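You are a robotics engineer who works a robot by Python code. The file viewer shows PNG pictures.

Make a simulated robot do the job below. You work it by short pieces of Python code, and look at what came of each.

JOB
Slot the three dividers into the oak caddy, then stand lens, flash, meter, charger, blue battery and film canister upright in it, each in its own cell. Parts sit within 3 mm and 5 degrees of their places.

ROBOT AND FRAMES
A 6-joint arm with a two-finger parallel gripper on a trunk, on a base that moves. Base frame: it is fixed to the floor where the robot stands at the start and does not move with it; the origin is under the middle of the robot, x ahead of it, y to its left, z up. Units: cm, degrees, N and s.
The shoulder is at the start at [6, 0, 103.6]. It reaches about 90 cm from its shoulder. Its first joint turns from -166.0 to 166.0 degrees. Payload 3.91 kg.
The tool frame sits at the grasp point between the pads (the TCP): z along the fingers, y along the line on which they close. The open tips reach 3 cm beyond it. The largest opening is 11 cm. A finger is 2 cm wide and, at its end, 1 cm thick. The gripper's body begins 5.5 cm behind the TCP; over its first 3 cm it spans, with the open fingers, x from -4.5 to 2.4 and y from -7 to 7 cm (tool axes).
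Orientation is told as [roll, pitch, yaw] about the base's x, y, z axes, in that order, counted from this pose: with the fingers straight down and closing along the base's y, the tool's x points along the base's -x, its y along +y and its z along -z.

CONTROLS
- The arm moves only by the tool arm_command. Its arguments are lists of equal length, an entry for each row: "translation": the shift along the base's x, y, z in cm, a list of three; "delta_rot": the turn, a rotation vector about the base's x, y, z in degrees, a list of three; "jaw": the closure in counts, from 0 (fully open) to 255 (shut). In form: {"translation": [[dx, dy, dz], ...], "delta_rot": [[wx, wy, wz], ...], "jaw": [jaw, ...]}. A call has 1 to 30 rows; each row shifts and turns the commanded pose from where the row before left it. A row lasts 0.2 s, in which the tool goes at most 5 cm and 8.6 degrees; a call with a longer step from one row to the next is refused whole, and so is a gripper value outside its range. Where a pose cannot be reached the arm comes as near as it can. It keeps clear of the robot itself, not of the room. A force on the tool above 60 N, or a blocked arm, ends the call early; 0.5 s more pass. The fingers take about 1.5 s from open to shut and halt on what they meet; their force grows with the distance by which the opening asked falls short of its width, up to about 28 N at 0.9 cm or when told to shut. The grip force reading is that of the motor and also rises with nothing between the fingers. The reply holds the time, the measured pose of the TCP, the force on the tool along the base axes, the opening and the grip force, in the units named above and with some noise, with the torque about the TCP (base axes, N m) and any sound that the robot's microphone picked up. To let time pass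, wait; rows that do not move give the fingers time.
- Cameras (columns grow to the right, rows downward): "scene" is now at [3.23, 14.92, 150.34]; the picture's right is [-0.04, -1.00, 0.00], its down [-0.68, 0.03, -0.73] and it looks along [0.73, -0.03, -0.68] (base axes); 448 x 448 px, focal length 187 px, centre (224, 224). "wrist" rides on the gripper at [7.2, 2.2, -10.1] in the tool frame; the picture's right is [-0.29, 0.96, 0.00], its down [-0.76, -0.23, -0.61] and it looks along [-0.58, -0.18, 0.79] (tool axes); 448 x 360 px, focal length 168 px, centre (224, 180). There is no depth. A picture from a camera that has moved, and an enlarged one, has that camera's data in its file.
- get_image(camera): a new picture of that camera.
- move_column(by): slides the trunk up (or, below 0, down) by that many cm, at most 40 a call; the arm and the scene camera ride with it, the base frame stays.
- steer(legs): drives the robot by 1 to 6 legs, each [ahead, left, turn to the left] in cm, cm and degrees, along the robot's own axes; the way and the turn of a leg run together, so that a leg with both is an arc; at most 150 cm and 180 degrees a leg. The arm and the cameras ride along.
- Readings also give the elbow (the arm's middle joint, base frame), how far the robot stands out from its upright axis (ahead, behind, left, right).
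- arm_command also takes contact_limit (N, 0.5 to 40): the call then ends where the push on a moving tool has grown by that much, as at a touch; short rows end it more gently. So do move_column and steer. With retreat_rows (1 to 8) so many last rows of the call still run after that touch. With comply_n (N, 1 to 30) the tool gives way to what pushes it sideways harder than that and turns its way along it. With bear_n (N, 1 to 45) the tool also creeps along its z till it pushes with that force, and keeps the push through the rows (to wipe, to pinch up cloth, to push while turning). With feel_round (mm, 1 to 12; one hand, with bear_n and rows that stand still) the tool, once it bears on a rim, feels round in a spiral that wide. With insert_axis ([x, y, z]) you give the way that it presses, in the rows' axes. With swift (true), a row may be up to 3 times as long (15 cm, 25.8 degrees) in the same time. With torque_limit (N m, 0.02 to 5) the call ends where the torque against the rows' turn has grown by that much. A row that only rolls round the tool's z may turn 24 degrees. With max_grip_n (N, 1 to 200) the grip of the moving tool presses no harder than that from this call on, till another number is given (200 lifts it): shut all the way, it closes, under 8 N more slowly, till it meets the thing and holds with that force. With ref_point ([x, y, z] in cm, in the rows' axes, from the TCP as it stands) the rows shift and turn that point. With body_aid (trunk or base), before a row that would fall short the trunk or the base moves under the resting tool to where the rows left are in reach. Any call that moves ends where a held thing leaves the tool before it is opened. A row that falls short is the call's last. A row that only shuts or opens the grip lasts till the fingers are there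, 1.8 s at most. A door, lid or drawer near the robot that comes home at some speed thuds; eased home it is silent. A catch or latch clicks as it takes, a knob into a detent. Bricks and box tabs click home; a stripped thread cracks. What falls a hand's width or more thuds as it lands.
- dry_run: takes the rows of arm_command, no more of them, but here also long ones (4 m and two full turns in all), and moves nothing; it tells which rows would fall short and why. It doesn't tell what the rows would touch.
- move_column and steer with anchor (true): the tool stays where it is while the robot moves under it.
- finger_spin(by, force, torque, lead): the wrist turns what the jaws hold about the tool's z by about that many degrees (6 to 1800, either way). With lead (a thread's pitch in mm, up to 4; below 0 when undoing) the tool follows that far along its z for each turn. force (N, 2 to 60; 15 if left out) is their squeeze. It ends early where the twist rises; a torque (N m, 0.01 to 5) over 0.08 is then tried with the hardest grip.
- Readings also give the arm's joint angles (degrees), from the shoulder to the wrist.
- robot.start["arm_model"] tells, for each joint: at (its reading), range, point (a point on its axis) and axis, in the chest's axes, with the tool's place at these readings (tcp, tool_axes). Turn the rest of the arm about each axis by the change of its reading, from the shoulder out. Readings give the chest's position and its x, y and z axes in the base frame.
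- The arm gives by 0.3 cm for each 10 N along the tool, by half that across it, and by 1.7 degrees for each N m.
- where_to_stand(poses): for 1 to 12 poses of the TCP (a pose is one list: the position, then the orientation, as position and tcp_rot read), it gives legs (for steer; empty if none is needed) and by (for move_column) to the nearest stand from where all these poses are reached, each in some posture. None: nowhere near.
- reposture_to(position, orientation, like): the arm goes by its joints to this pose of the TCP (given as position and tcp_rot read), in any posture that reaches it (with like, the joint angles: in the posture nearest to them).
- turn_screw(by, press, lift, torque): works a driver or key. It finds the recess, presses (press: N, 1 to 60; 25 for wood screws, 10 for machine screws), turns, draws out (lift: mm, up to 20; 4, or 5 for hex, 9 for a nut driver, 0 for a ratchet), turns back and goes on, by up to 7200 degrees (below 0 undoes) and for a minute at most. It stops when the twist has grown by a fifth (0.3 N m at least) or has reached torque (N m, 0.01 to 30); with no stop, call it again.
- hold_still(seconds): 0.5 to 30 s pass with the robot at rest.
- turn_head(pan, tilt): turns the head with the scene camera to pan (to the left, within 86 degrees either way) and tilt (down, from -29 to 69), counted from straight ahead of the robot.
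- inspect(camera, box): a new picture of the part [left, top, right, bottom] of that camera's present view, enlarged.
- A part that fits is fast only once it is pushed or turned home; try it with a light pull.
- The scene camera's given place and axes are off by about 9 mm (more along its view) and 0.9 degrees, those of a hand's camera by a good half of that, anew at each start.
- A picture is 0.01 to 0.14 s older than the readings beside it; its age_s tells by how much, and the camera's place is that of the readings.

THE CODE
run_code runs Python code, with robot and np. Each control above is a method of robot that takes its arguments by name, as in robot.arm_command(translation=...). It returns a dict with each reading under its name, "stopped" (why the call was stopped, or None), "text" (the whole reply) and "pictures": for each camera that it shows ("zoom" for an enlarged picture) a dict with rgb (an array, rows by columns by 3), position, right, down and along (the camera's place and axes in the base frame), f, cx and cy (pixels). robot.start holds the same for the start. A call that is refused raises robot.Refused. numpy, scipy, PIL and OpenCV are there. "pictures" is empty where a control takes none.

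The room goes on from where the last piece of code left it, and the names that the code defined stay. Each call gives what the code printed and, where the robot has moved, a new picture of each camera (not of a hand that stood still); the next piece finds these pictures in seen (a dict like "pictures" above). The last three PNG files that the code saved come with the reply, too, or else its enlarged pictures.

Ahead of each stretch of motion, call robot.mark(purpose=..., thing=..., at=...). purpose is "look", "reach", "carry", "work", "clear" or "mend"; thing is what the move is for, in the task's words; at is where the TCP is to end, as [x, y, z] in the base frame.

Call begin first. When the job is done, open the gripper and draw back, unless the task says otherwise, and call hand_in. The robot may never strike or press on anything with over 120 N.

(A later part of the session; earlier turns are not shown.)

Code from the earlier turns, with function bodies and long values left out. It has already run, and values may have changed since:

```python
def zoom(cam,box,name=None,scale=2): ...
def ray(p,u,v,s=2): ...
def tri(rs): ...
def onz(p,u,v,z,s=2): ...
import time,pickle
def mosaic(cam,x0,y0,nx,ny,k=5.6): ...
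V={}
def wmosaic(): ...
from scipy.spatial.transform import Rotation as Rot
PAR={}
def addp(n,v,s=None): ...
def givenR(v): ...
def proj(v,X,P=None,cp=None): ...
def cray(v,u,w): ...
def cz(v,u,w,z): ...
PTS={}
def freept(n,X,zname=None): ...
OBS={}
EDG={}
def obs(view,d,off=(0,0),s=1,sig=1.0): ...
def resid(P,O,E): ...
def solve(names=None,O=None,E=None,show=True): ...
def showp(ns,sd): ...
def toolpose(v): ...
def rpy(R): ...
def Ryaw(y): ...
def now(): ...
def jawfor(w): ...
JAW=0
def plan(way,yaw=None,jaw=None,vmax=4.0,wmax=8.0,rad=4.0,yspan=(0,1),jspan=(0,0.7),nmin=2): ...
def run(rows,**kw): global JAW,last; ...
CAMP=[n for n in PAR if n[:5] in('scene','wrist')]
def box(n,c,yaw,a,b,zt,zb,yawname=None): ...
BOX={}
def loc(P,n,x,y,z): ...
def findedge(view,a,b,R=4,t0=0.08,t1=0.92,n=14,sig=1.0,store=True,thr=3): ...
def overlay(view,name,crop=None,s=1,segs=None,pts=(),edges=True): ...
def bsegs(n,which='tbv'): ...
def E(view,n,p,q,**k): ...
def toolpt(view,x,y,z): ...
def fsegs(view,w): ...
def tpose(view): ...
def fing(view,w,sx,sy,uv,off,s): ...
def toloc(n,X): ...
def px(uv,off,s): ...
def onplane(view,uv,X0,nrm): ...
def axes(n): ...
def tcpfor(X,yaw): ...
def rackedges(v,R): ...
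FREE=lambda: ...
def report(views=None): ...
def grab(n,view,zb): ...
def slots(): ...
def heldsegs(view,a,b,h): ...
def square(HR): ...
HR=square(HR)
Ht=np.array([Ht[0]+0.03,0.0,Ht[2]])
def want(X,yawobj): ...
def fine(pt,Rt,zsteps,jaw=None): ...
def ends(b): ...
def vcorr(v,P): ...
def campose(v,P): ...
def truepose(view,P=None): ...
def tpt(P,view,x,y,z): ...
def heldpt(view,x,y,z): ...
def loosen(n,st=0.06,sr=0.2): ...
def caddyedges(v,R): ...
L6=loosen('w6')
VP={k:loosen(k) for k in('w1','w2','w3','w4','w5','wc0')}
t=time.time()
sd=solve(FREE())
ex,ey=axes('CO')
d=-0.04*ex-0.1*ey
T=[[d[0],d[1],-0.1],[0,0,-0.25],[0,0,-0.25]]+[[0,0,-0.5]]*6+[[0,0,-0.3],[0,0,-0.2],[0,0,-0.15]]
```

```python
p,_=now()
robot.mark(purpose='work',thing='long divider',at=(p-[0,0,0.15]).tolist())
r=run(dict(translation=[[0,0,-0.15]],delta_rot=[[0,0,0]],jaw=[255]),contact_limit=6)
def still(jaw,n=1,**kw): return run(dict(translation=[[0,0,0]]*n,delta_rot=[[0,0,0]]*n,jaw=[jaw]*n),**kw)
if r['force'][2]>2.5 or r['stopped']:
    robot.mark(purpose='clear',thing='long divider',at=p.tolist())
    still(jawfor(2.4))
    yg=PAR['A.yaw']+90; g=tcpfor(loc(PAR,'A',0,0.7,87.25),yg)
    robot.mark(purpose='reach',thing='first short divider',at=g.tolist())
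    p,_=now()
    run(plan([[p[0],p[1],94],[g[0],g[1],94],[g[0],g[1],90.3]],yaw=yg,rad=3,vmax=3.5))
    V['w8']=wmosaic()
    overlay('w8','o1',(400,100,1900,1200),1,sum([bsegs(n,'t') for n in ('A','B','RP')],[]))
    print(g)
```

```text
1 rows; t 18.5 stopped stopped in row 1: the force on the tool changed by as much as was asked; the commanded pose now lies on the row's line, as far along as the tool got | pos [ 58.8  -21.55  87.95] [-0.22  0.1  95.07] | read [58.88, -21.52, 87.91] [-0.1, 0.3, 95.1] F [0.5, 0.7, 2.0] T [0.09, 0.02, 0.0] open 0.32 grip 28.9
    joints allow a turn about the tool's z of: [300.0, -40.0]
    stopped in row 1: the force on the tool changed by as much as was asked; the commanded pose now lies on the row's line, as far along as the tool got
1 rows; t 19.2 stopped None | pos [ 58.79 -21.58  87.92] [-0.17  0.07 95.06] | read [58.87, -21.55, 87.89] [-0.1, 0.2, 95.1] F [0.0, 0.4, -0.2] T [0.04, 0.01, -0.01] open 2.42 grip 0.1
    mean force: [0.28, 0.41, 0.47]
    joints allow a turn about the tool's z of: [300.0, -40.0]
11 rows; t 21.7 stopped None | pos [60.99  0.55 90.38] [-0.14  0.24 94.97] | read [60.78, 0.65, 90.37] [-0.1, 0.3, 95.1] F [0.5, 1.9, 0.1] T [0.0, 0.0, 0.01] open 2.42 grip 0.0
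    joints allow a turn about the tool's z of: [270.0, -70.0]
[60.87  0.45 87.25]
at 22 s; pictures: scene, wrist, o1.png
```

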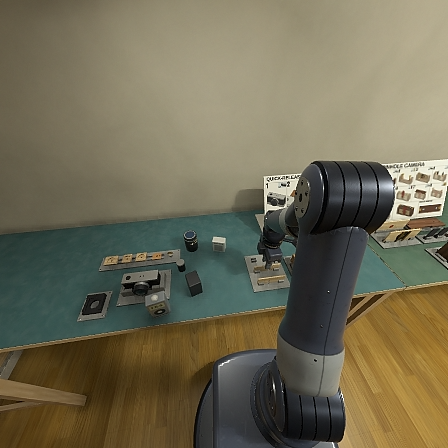

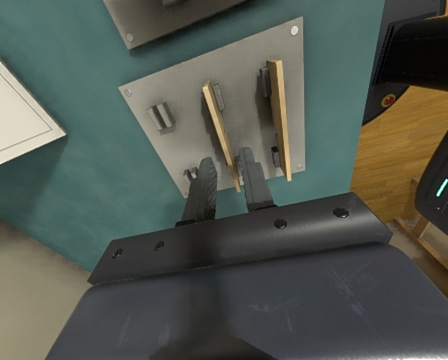

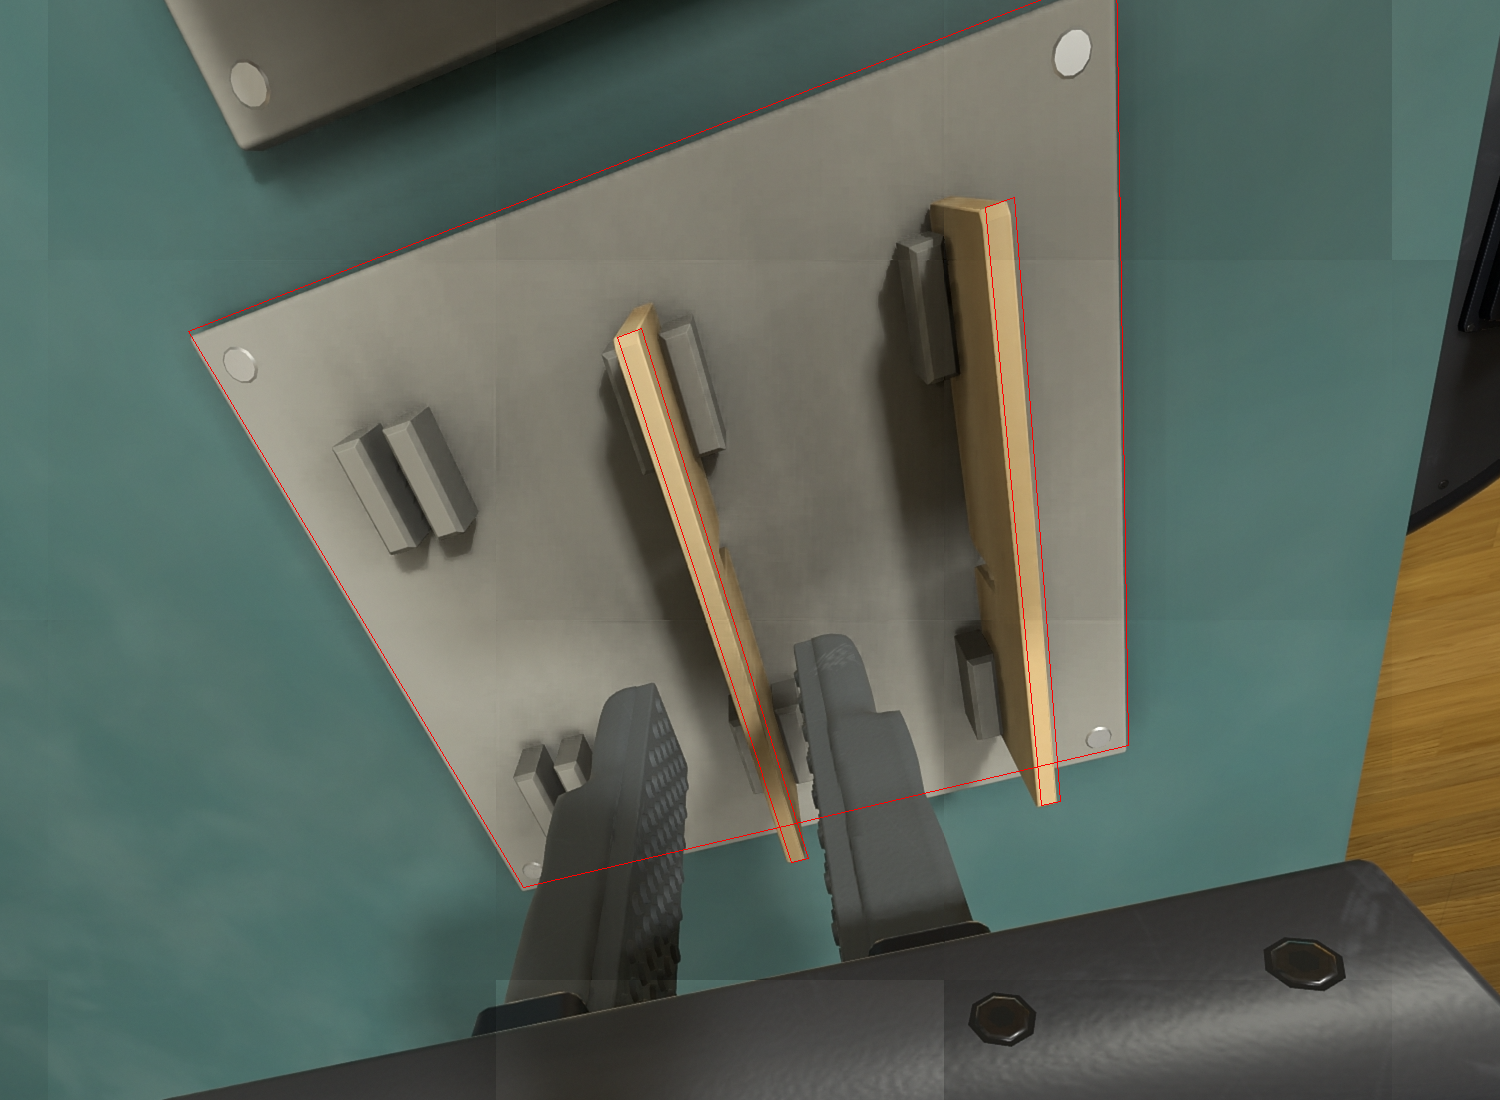

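```python
v='w8'; VP[v]=loosen(v)
def rack8(v,R):
    E(v,'RP','nrt','frt',sig=1.5,R=R);E(v,'RP','flt','frt',sig=1.5,R=R);E(v,'RP','nlt','nrt',sig=1.5,R=R)
    for e in (('nlt','nrt'),('flt','frt')):
        E(v,'B',*e,sig=1.5,R=R);E(v,'A',*e,t0=0.35,sig=1.5,R=R)
rack8(v,8); obs(v,dict(rnr=(1073,53),rnl=(1098,738),sfl=(249,84)),(400,100))
solve(VP[v]); rack8(v,3); sd=solve(FREE()); report([v]); print(np.array([PAR[n] for n in VP[v]]))
for n,l in (('A',((629,341),(797,860))),('B',((996,214),(1048,803)))):
    e=[toloc(n,cz(v,u+400,w+100,PAR['zd'])) for u,w in l]; print(n,e)
    c=loc(PAR,n,0,(e[0][1]+e[1][1])/2,0); PAR[n+'.x']=c[0]; addp(n+'.y',c[1],0.05)
def fine(pt,Rt,zsteps,jaw=None,view=None):
    p,R=truepose(view) if view else now()
    d=pt-p; w=Rot.from_matrix(Rt@R.T).as_rotvec(degrees=True); zs=np.array(zsteps,float); zs=zs/zs.sum()*d[2]
    print('  corr',d,w); n=len(zs)
    return dict(translation=[[d[0]*(i==0),d[1]*(i==0),zs[i]] for i in range(n)],delta_rot=[(w*(i==0)).tolist() for i in range(n)],jaw=[JAW if jaw is None else jaw]*n)
def addrow(rows,jaw):
    rows['translation'].append([0,0,0]);rows['delta_rot'].append([0,0,0]);rows['jaw'].append(jaw);return rows
yg=PAR['A.yaw']+90; g=tcpfor(loc(PAR,'A',0,0.7,87.25),yg)
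run(addrow(fine(g,Ryaw(yg),[1,1.4,0.7],view=v),255))
V['w9']=wmosaic(); V['w9']['name']='w9'
overlay('w9','o1',(400,0,1900,1200),0.8,sum([bsegs(n,'t') for n in ('A','B','RP')],[]))
```

```text
rms 0.273
rms 0.267
w8 rms 0.13 []
[-0.05 -0.04 -0.03 -0.05 -0.05  0.11]
A [array([-0.04, -5.44, 86.52]), array([-0.02,  5.34, 86.52])]
B [array([ 0.  , -5.44, 86.52]), array([-0.02,  5.31, 86.52])]
  corr [-0.03 -0.1  -3.1 ] [0.29 0.2  0.08]
4 rows; t 23.4 stopped None | pos [60.89  0.28 87.46] [ 0.32  0.23 95.17] | read [60.92, 0.4, 87.26] [0.4, 0.3, 95.2] F [0.2, 1.4, 1.7] T [-0.02, -0.05, 0.05] open 0.3 grip 27.8
    joints allow a turn about the tool's z of: [270.0, -70.0]
at 23 s; pictures: scene, wrist, o1.png
```

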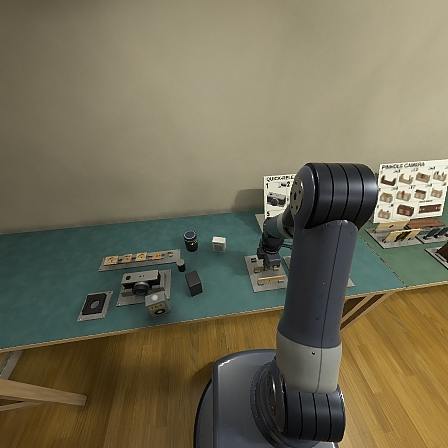

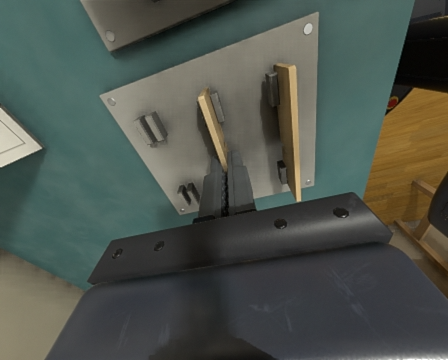

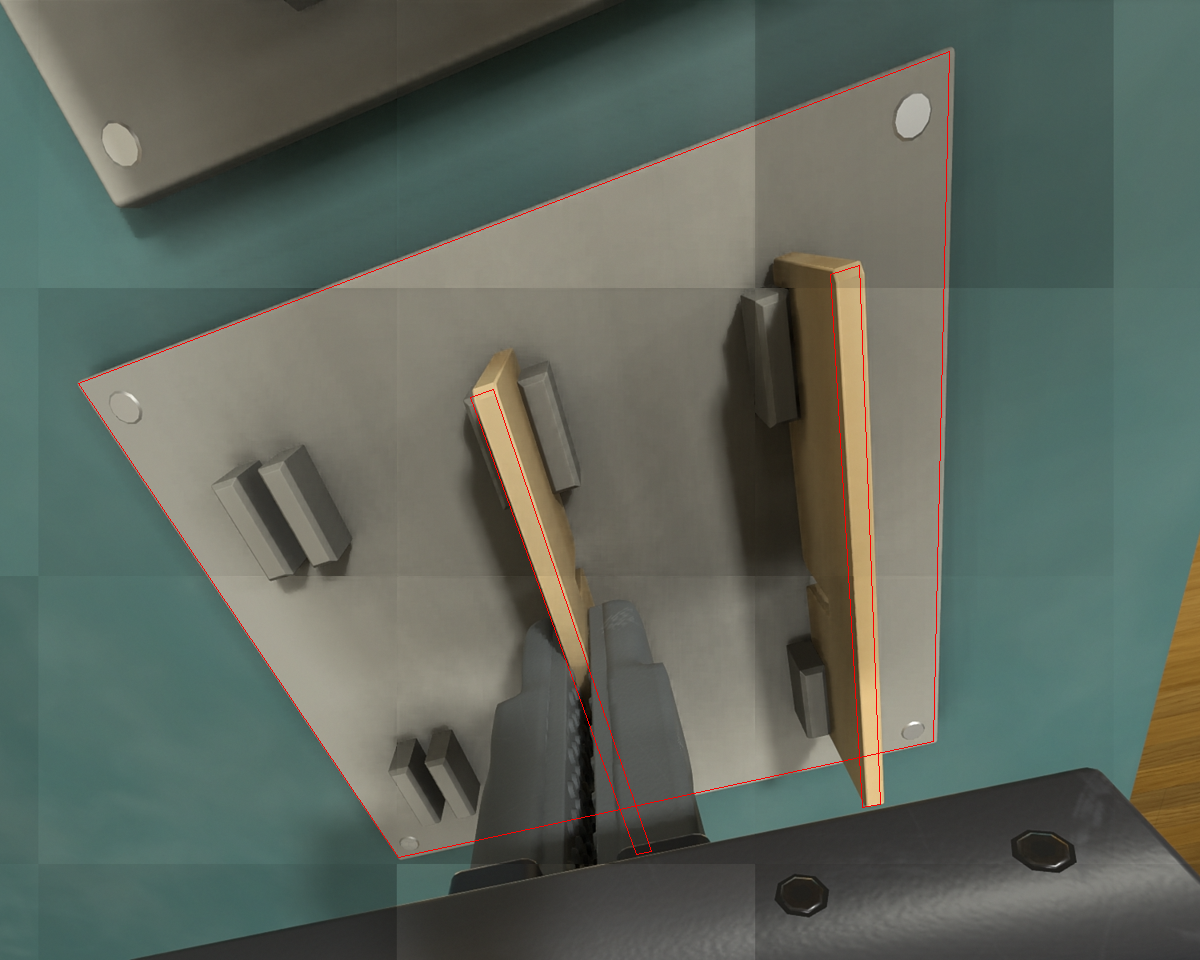

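```python
v='w9'; VP[v]=loosen(v)
def rack9(v,R):
    E(v,'RP','nrt','frt',sig=1.5,R=R);E(v,'RP','flt','frt',sig=1.5,R=R);E(v,'RP','nlt','nrt',sig=1.5,R=R)
    for e in (('nlt','nrt'),('flt','frt')): E(v,'B',*e,sig=1.5,R=R)
rack9(v,8); obs(v,dict(rnr=(913,116),rnl=(913,731),sfl=(120,144),rfl=(409,844)),(400,0),0.8)
solve(VP[v]); rack9(v,3); solve(VP[v]); report([v]); print(np.array([PAR[n] for n in VP[v]]))
def grab(n,view,zb):
    p,R=truepose(view); Ro=Rot.from_euler('z',PAR[BOX[n][0]],degrees=True).as_matrix()
    return R.T@(loc(PAR,n,0,0,zb)-p),R.T@Ro
Ht,HR=grab('A',v,PAR['zp']); print(Ht); HR=square(HR); Ht[1]=PAR['oy']
tgt,Rt=want(loc(PAR,'CO',0,-4.04,PAR['zc']+0.6),PAR['CO.yaw']-90); print(tgt,rpy(Rt))
p,_=now()
rows=plan([[p[0],p[1],94.5],[tgt[0],tgt[1],95],tgt],yaw=rpy(Rt)[2],yspan=(0.17,0.9),rad=2.5,vmax=3.5)
robot.mark(purpose='carry',thing='first short divider',at=(tgt-[0,0,4.4]).tolist())
run(rows)
def snap(n,scene=True):
    V['w'+n]=wmosaic(); V['w'+n]['name']='w'+n; VP['w'+n]=loosen('w'+n)
    if scene: V['s'+n]=mosaic('scene',250,190,2,2)
snap('10')
overlay('w10','o1',(200,100,1900,1200),0.9,sum([bsegs(n,'t') for n in ('CO','CP')],[])+slots()+heldsegs('w10',0.4,10.9,3.8))
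overlay('s10','o2',(250,280,550,520),4,slots()+heldsegs('w10',0.4,10.9,3.8))
```

```text
rms 0.259
rms 0.259
w9 rms 0.29 [(('rfl',), [0.3, -2.2])]
[ 0.03  0.06 -0.1  -0.01 -0.01 -0.04]
[ 0.61 -0.01  4.64]
[ 60.84 -25.45  92.59] [0.   0.25 5.11]
16 rows; t 27.1 stopped None | pos [ 60.92 -25.26  92.37] [-0.38 -0.08  5.51] | read [60.77, -25.18, 92.31] [-0.3, 0.0, 5.4] F [-0.1, 0.3, -0.8] T [-0.03, -0.01, 0.02] open 0.3 grip 27.5
    joints allow a turn about the tool's z of: [210.0, -130.0]
at 27 s; pictures: scene, wrist, o1.png, o2.png
```

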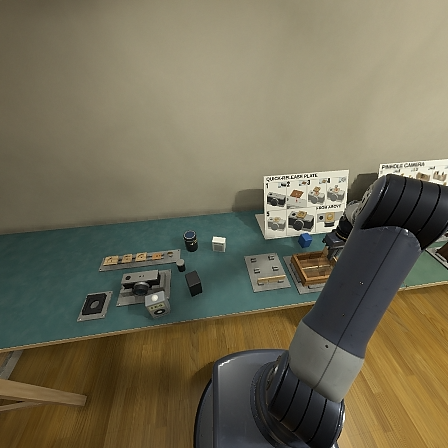

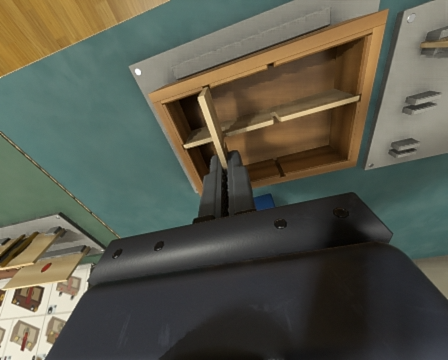

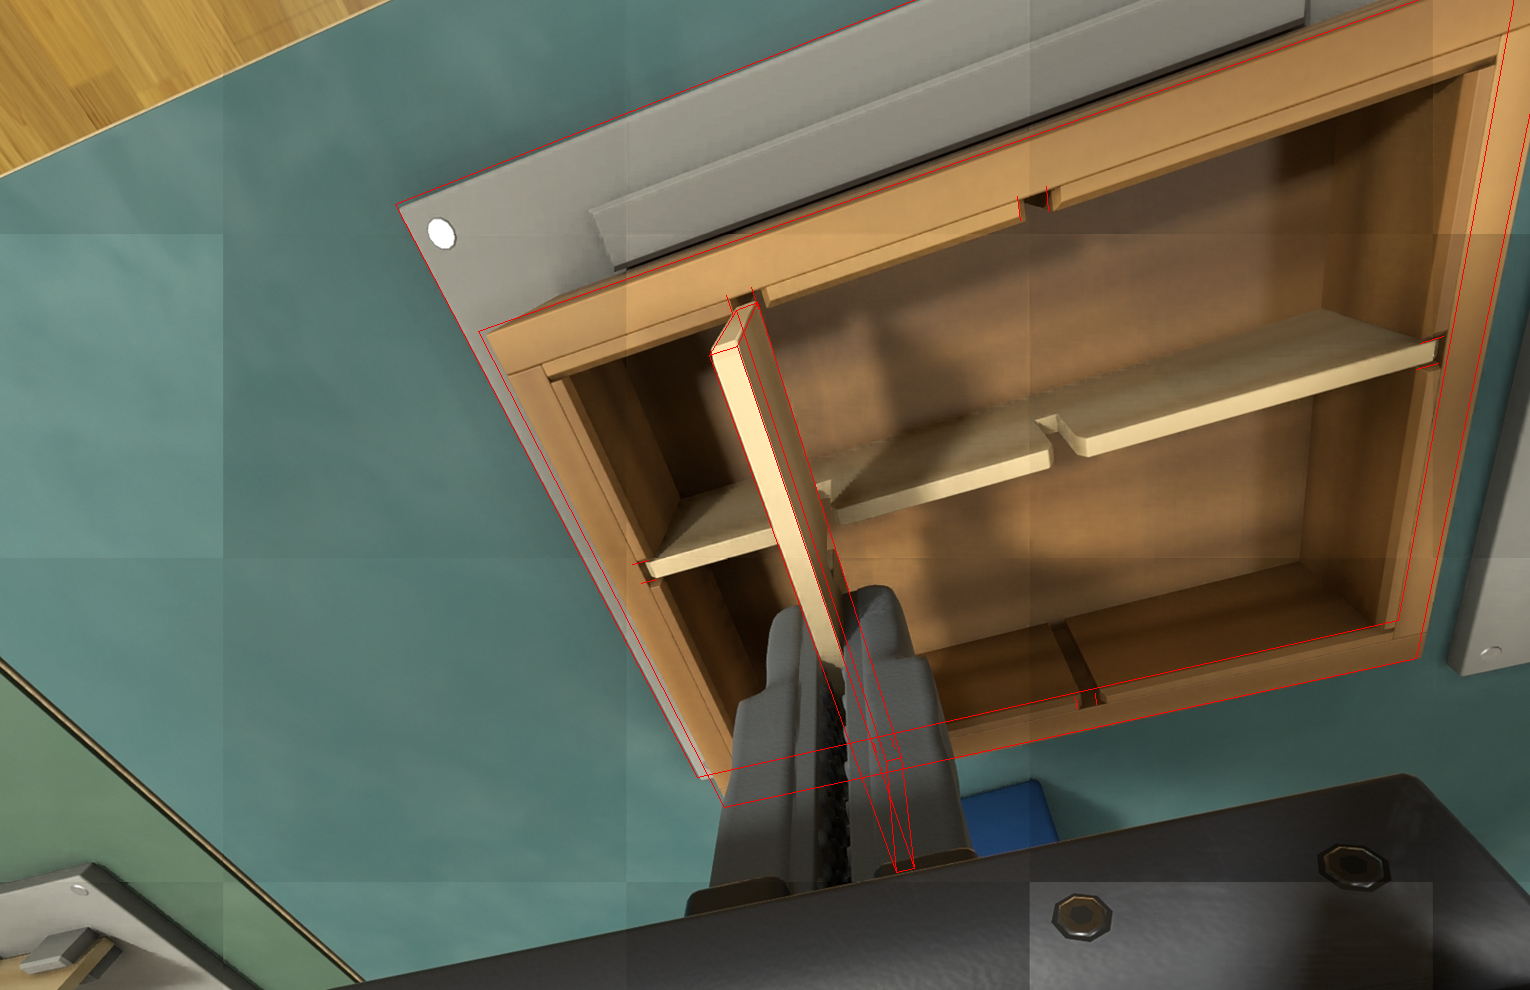

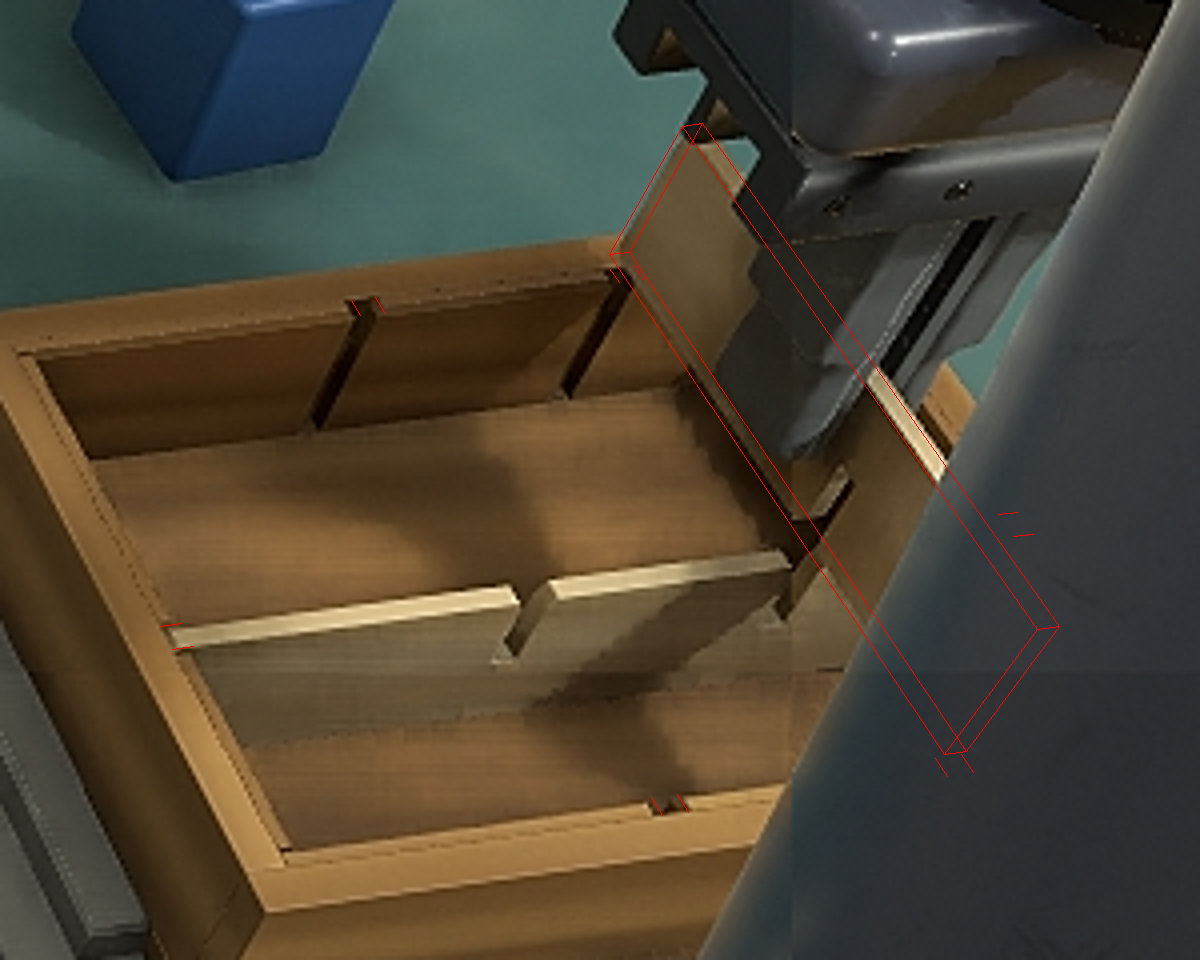

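```python
def cad0edges(v,R):
    E(v,'CO','nrt','frt',sig=1.5,R=R);E(v,'CO','nlt','flt',sig=1.5,R=R);E(v,'CO','flt','frt',t0=0.03,t1=0.3,sig=1.5,R=R)
    E(v,'CP','nlt','nrt',sig=1.5,R=R);E(v,'CP','nrt','frt',sig=1.5,R=R,t1=0.6)
def local0(v):
    cad0edges(v,10); solve(VP[v],show=False); cad0edges(v,3); E(v,'CO','nlt','nrt',sig=1.5,R=2.5); solve(VP[v],show=False); report([v]); print(np.array([PAR[n] for n in VP[v]]),truepose(v)[0],rpy(truepose(v)[1]))
local0('w10')
for y in(5.45,-5.45): print(toloc('CO',heldpt('w10',0,y,0)))
overlay('w10','o1',(880,280,1460,780),2.5,slots()+heldsegs('w10',0.4,10.9,3.8))
overlay('s10','o2',(370,290,500,450),7,slots()+heldsegs('w10',0.4,10.9,3.8))
```

```text
w10 rms 0.47 []
[-0.08 -0.17 -0.03  0.23 -0.11 -0.16] [ 60.86 -25.39  92.35] [-0.16 -0.2   5.34]
[ 5.51 -3.98 87.74]
[-5.39 -4.02 87.66]
at 27 s; pictures: o1.png, o2.png
```

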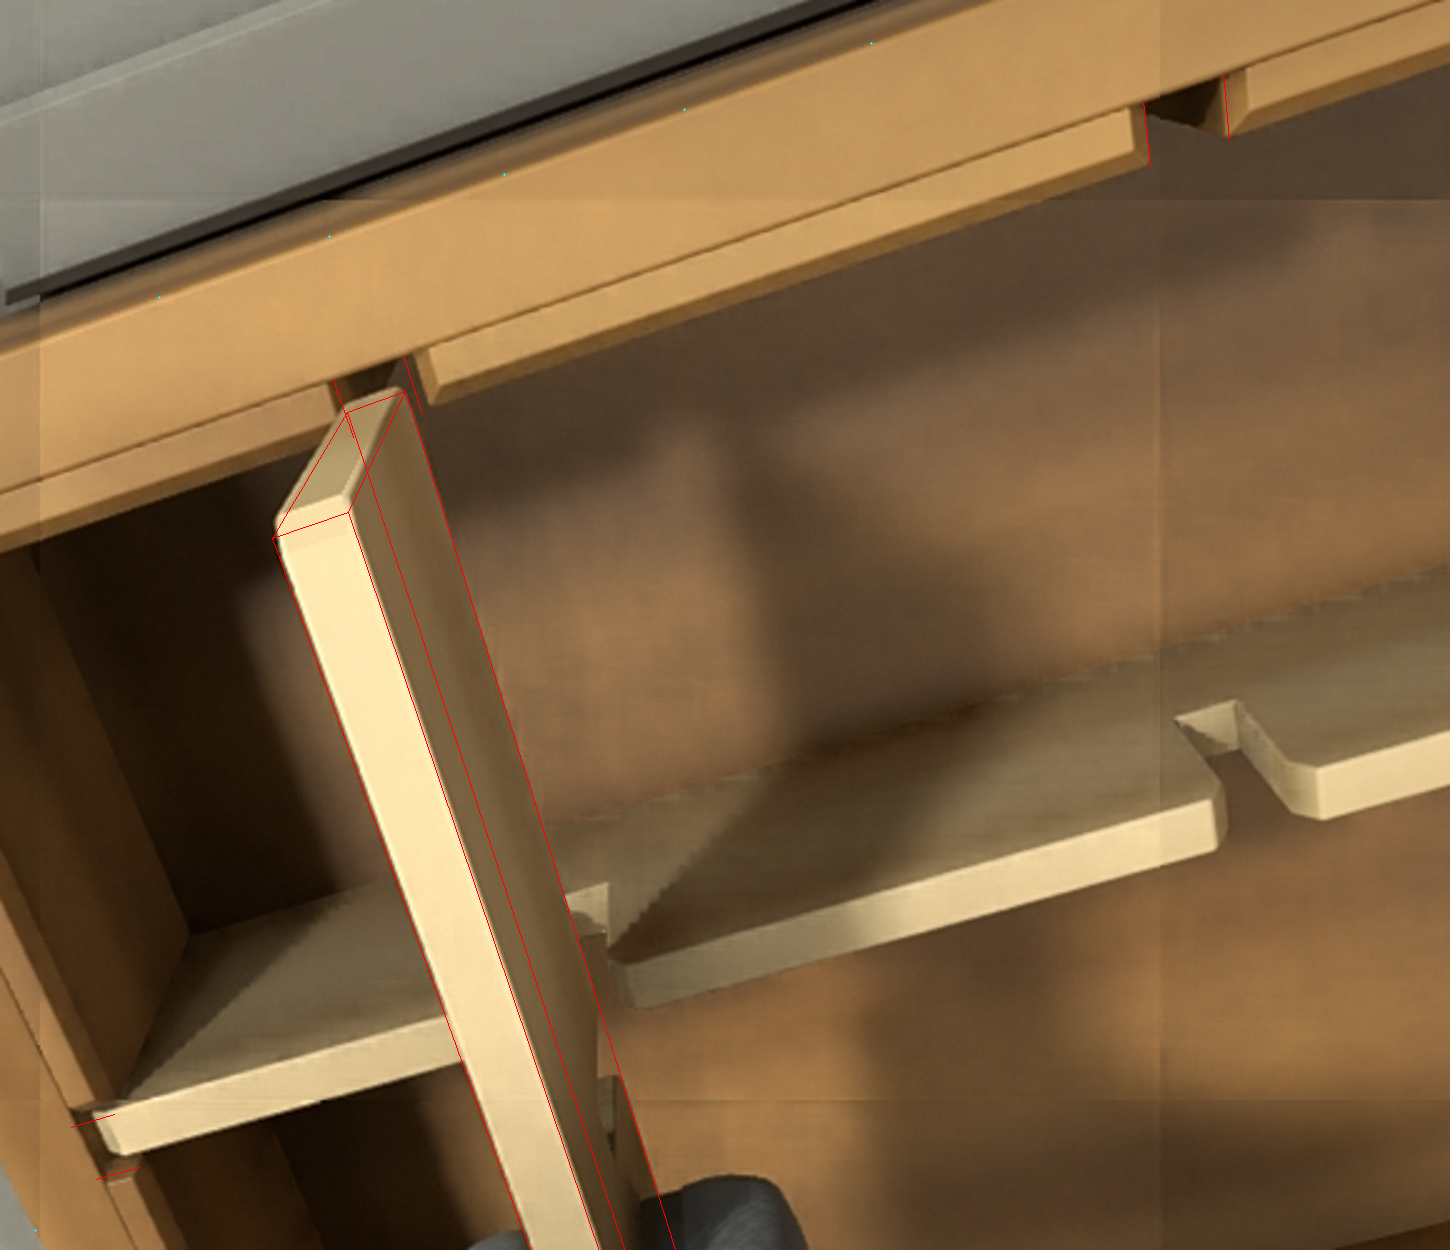

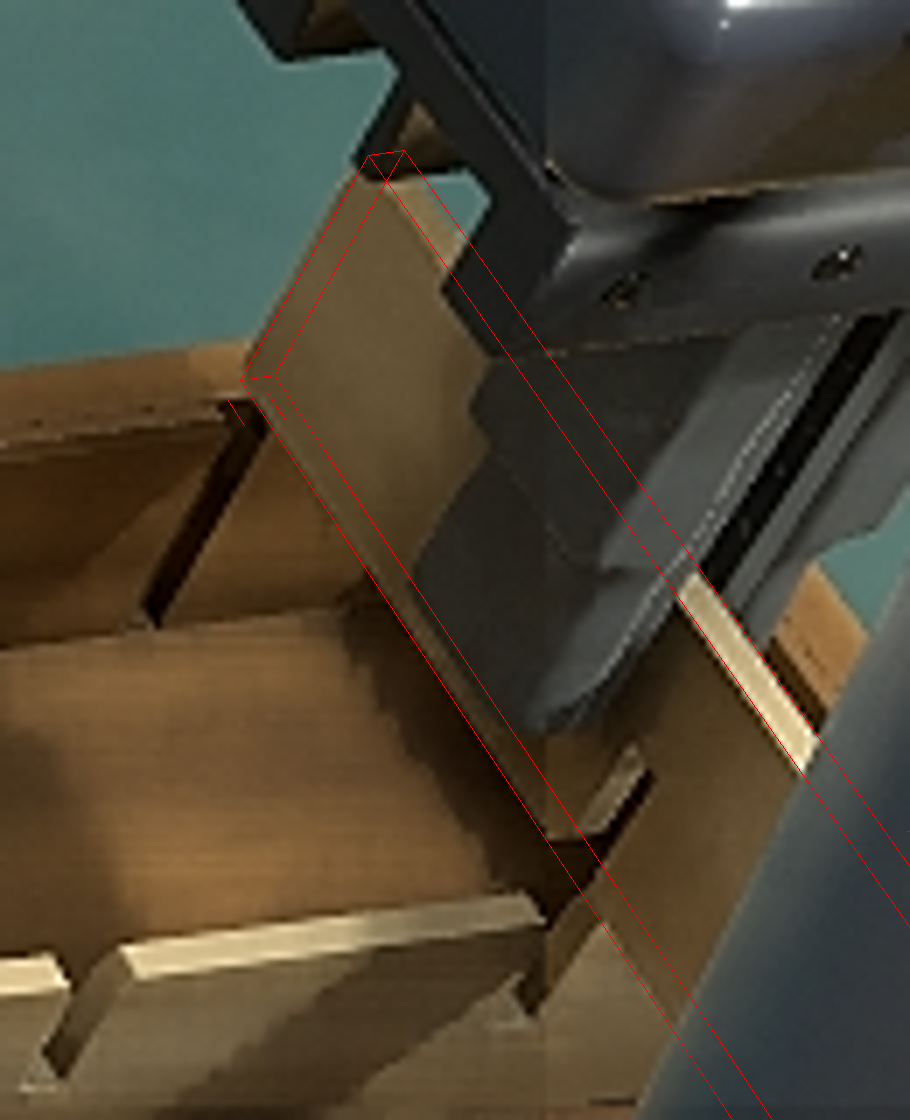

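```python
def insert(dx,dy,w,depth,limit=6):
    ex,ey=axes('CO'); d=dx*ex+dy*ey
    mid=depth-0.6-0.6; n=int(np.ceil(mid/0.5))
    T=[[d[0],d[1],-0.1],[0,0,-0.25],[0,0,-0.25]]+[[0,0,-mid/n]]*n+[[0,0,-0.3],[0,0,-0.18],[0,0,-0.12]]
    return run(dict(translation=T,delta_rot=[list(w)]+[[0,0,0]]*(len(T)-1),jaw=[JAW]*len(T)),contact_limit=limit)
insert(-0.03,-0.03,[0,0.25,-0.15],4.42)
ends(10.9)
snap('11'); local0('w11')
for y in(5.45,-5.45): print(toloc('CO',heldpt('w11',0,y,0)))
overlay('w11','o1',(400,0,2240,1200),0.7)
overlay('s11','o2',(200,300,500,560),4)
```

```text
13 rows; t 30.4 stopped stopped in row 13: the force on the tool changed by as much as was asked; the commanded pose now lies on the row's line, as far along as the tool got | pos [ 60.99 -25.54  88.18] [-0.05  0.21  5.01] | read [60.95, -25.4, 88.19] [-0.1, 0.3, 5.0] F [-1.2, 1.9, 2.4] T [0.06, 0.01, 0.03] open 0.3 grip 28.0
    joints allow a turn about the tool's z of: [210.0, -130.0]
    stopped in row 13: the force on the tool changed by as much as was asked; the commanded pose now lies on the row's line, as far along as the tool got
  ends [array([ 5.59, -4.16, 83.54]), array([-5.31, -4.14, 83.53])]
w11 rms 0.26 []
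[-0.04  0.11 -0.04 -0.04  0.1   0.08] [ 60.93 -25.44  88.14] [-0.07  0.31  5.1 ]
[ 5.54 -4.04 83.49]
[-5.36 -4.04 83.5 ]
at 30 s; pictures: scene, wrist, o1.png, o2.png
```

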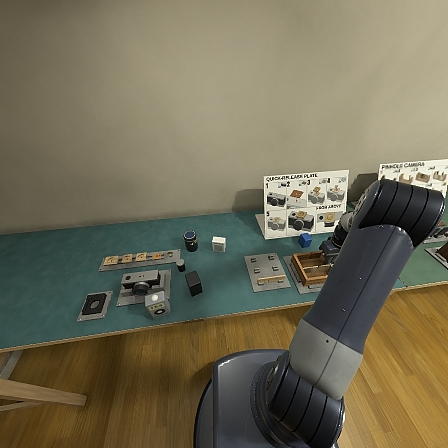

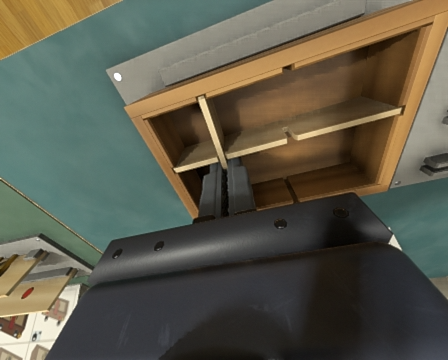

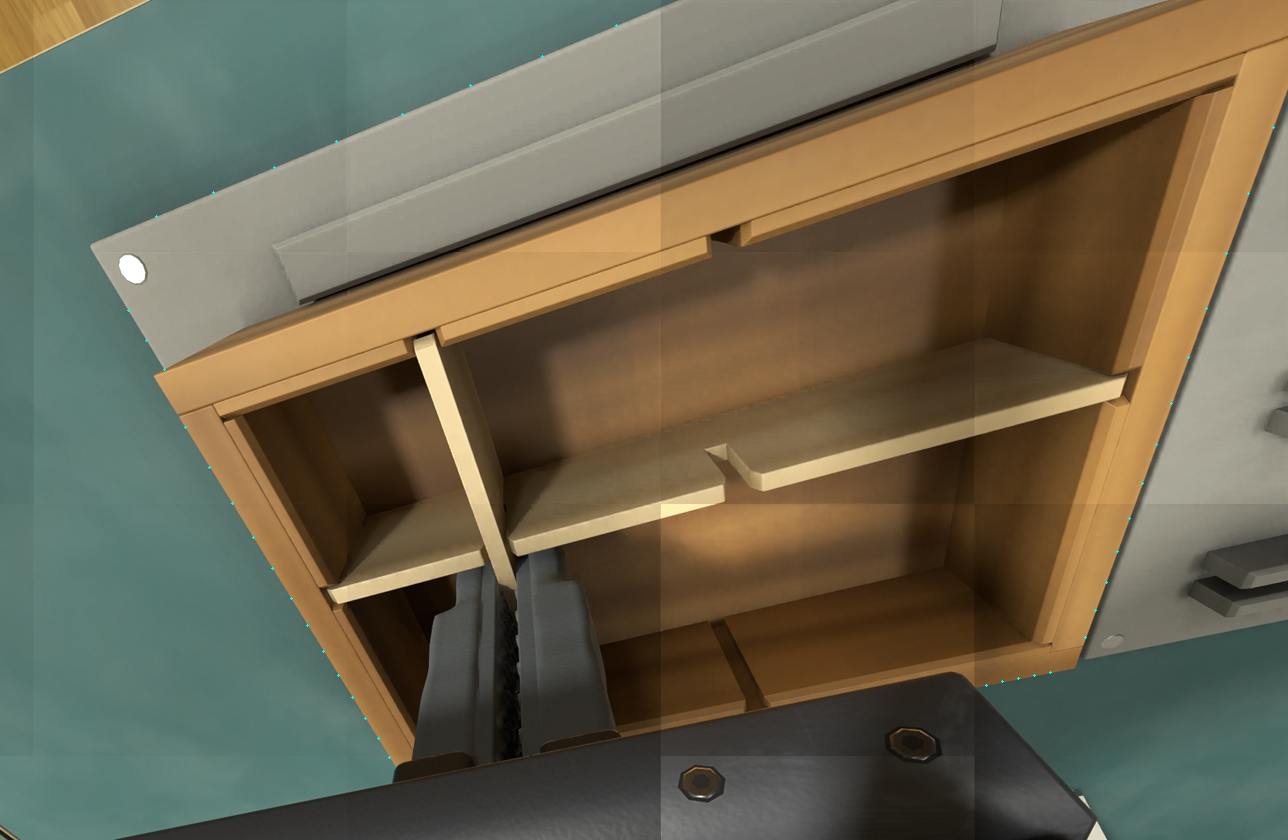

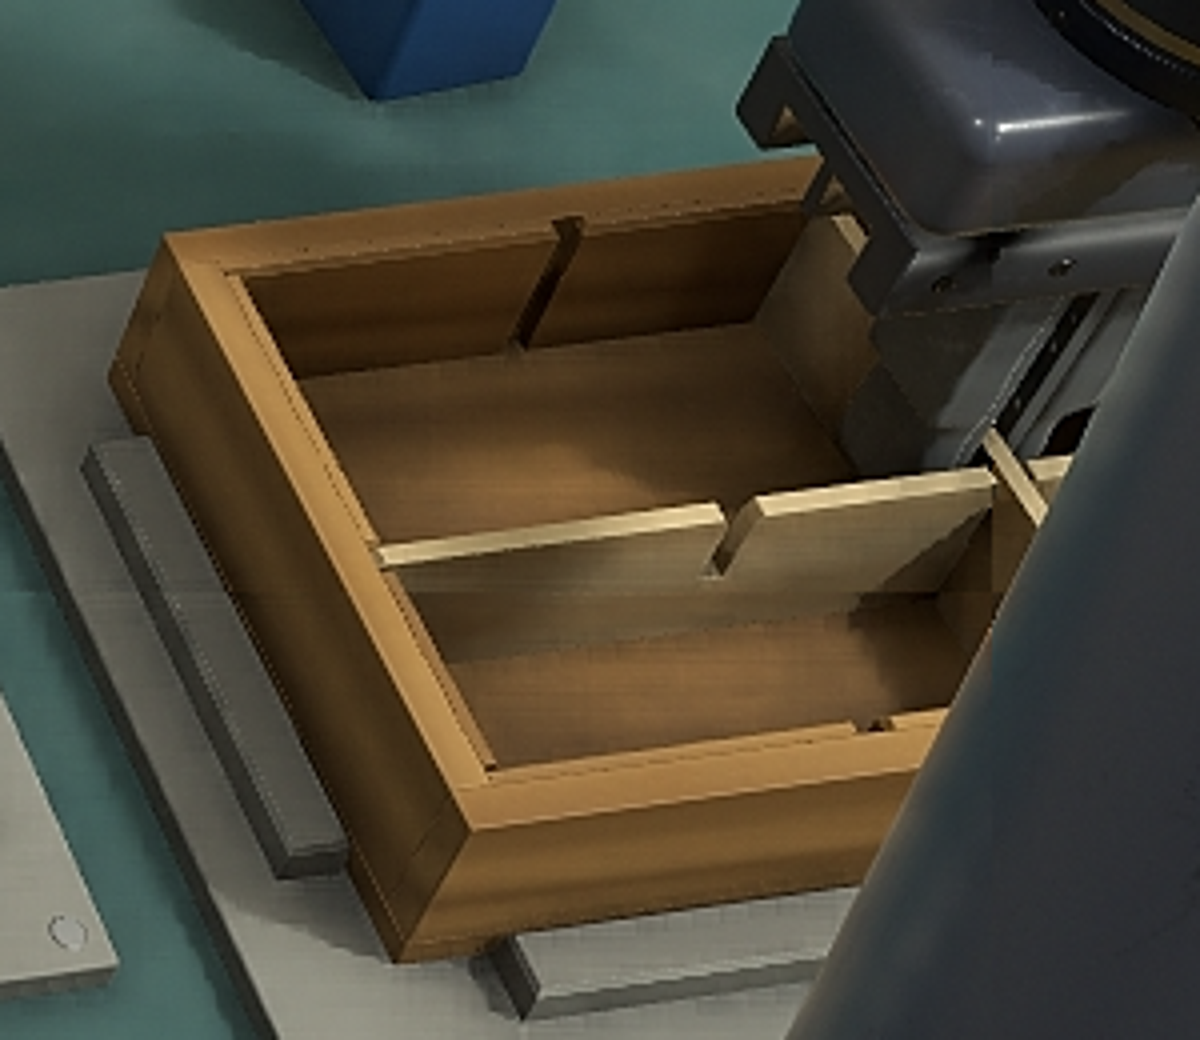

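```python
# keep the early sightings of the caddy apart from its present pose
box('C0',(PAR['CO.x'],PAR['CO.y']),PAR['CO.yaw'],PAR['CO.a'],PAR['CO.b'],'zc','zp')
for k in list(EDG):
    if k[1].startswith('CO:'):
        e=EDG.pop(k)
        if k[0]!='w11': EDG[(k[0],k[1].replace('CO','C0'),k[2].replace('CO','C0'))]=e
for n in('cnl','cnr','cfl','cfr'): PTS[n]=PTS['C0:'+n[1:]+'t']
def only(*vs): return dict(O={k:o for k,o in OBS.items() if k[0] in vs},E={k:e for k,e in EDG.items() if k[0] in vs})
p,_=now()
robot.mark(purpose='clear',thing='first short divider',at=p.tolist())
still(jawfor(2.2))
yg=PAR['B.yaw']-90; g=tcpfor(loc(PAR,'B',0,-0.7,87.25),yg)
robot.mark(purpose='reach',thing='second short divider',at=g.tolist())
p,_=now()
run(plan([[p[0],p[1],94.5],[g[0],g[1],94],[g[0],g[1],90.3]],yaw=yg,yspan=(0.14,0.92),rad=3,vmax=3.5))
snap('12',False)
overlay('w12','o1',(400,0,2000,1200),0.8,sum([bsegs(n,'t') for n in ('B','RP')],[]))
```

```text
1 rows; t 30.9 stopped None | pos [ 60.91 -25.53  88.1 ] [0.03 0.31 5.12] | read [60.84, -25.42, 88.08] [-0.1, 0.3, 5.0] F [-0.7, 0.2, -0.1] T [0.01, 0.0, 0.01] open 2.23 grip 0.1
    mean force: [-0.67, 0.11, 0.74]
    joints allow a turn about the tool's z of: [210.0, -130.0]
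15 rows; t 34.3 stopped None | pos [55.38 -1.42 90.07] [  0.06  -0.42 -84.89] | read [55.34, -1.29, 90.07] [0.0, -0.5, -85.0] F [-0.5, -0.5, -0.5] T [0.02, 0.02, -0.02] open 2.23 grip 0.3
    joints allow a turn about the tool's z of: [90.0, -240.0]
at 34 s; pictures: scene, wrist, o1.png
```

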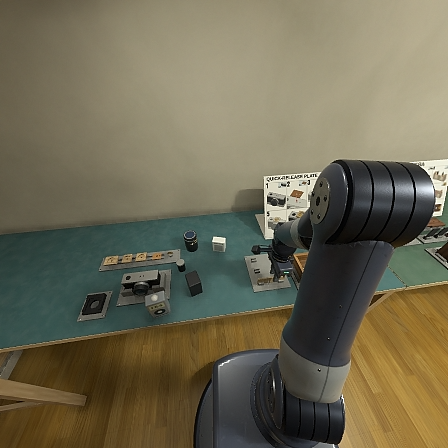

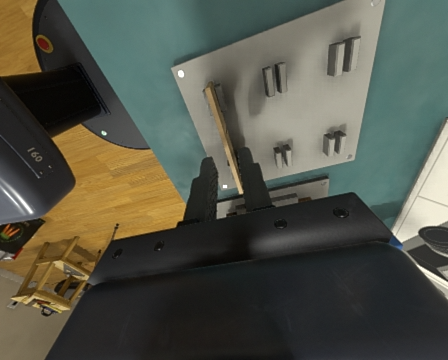

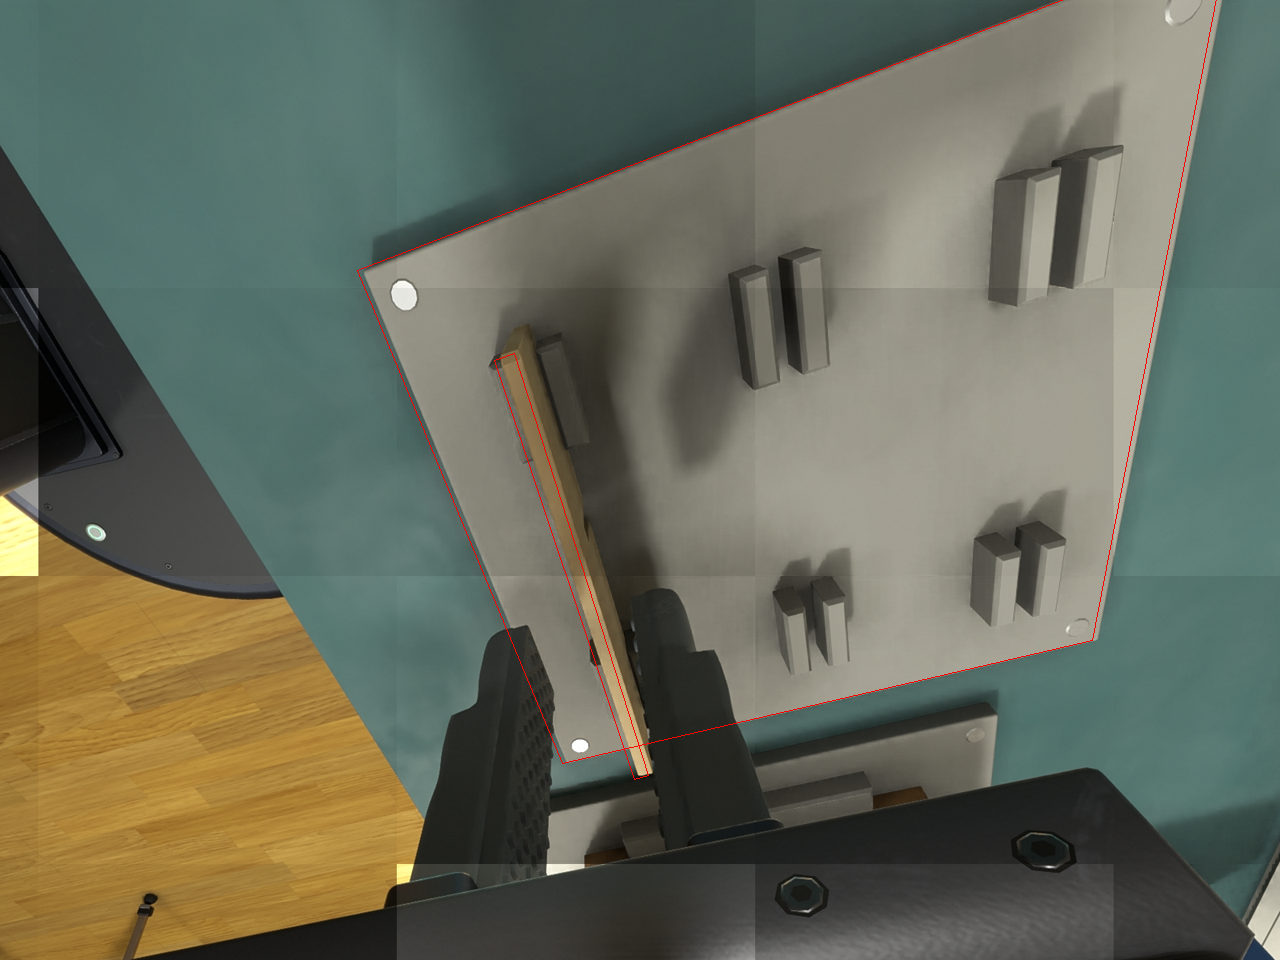

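```python
def rack12(v,R):
    E(v,'RP','nlt','flt',sig=1.5,R=R);E(v,'RP','flt','frt',sig=1.5,R=R);E(v,'RP','nlt','nrt',sig=1.5,R=R,t1=0.55);E(v,'RP','nrt','frt',sig=1.5,R=R,t0=0.45)
def local12(v):
    rack12(v,10);solve(VP[v],show=False,**only(v));rack12(v,3);solve(VP[v],show=False,**only(v));report([v]);print(np.array([PAR[n] for n in VP[v]]))
v='w12'; local12(v)
print([toloc('B',cz(v,*px(uv,(400,0),0.8),PAR['zd'])) for uv in((512,361),(645,774))])
yg=PAR['B.yaw']-90; g=tcpfor(loc(PAR,'B',0,-0.7,87.25),yg)
r=run(addrow(fine(g,Ryaw(yg),[1,1.4,0.7],view=v),255))
snap('13',False); v='w13'; local12(v)
Ht,HR=grab('B',v,PAR['zp']); print(Ht); HR=square(HR); Ht[1]=PAR['oy']
assert 0.15<r['opening']<0.5 and Ht[0]>0.45
tgt,Rt=want(loc(PAR,'CO',0.03,1.13,PAR['zc']+0.7),PAR['CO.yaw']+90); print(tgt,rpy(Rt))
p,_=now()
robot.mark(purpose='carry',thing='second short divider',at=(tgt-[0,0,4.5]).tolist())
run(plan([[p[0],p[1],94.5],[tgt[0],tgt[1],95],tgt],yaw=rpy(Rt)[2],yspan=(0.19,0.9),rad=2.5,vmax=3.5))
snap('14')
overlay('w14','o1',(200,100,1900,1200),0.9,sum([bsegs(n,'t') for n in ('CO','CP','RP')],[])+slots()+heldsegs('w14',0.4,10.9,3.8))
overlay('s14','o2',(200,280,500,560),4,bsegs('CO','t')+slots()+heldsegs('w14',0.4,10.9,3.8))
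```

```text
w12 rms 0.16 []
[-0.06 -0.01  0.02  0.04  0.16 -0.12]
[array([ 0.02,  5.39, 86.52]), array([ 0.01, -5.35, 86.52])]
  corr [ 0.23 -0.06 -2.84] [ 0.38 -0.06  0.13]
4 rows; t 35.8 stopped None | pos [55.54 -1.35 87.44] [ -0.33   0.05 -84.66] | read [55.38, -1.2, 87.53] [-0.3, 0.1, -84.6] F [-2.5, 0.3, 1.7] T [0.06, 0.08, 0.0] open 0.33 grip 28.0
    joints allow a turn about the tool's z of: [90.0, -240.0]
w13 rms 0.19 []
[ 0.02 -0.03  0.    0.1  -0.07  0.01]
[ 0.57 -0.02  4.72]
[ 60.36 -20.3   92.77] [0.   0.15 5.11]
16 rows; t 39.5 stopped None | pos [ 60.65 -20.24  92.84] [0.35 0.12 5.09] | read [60.57, -20.26, 92.84] [0.2, 0.0, 5.1] F [-0.2, 0.0, -0.7] T [-0.01, -0.04, 0.01] open 0.35 grip 28.3
    joints allow a turn about the tool's z of: [210.0, -130.0]
at 39 s; pictures: scene, wrist, o1.png, o2.png
```

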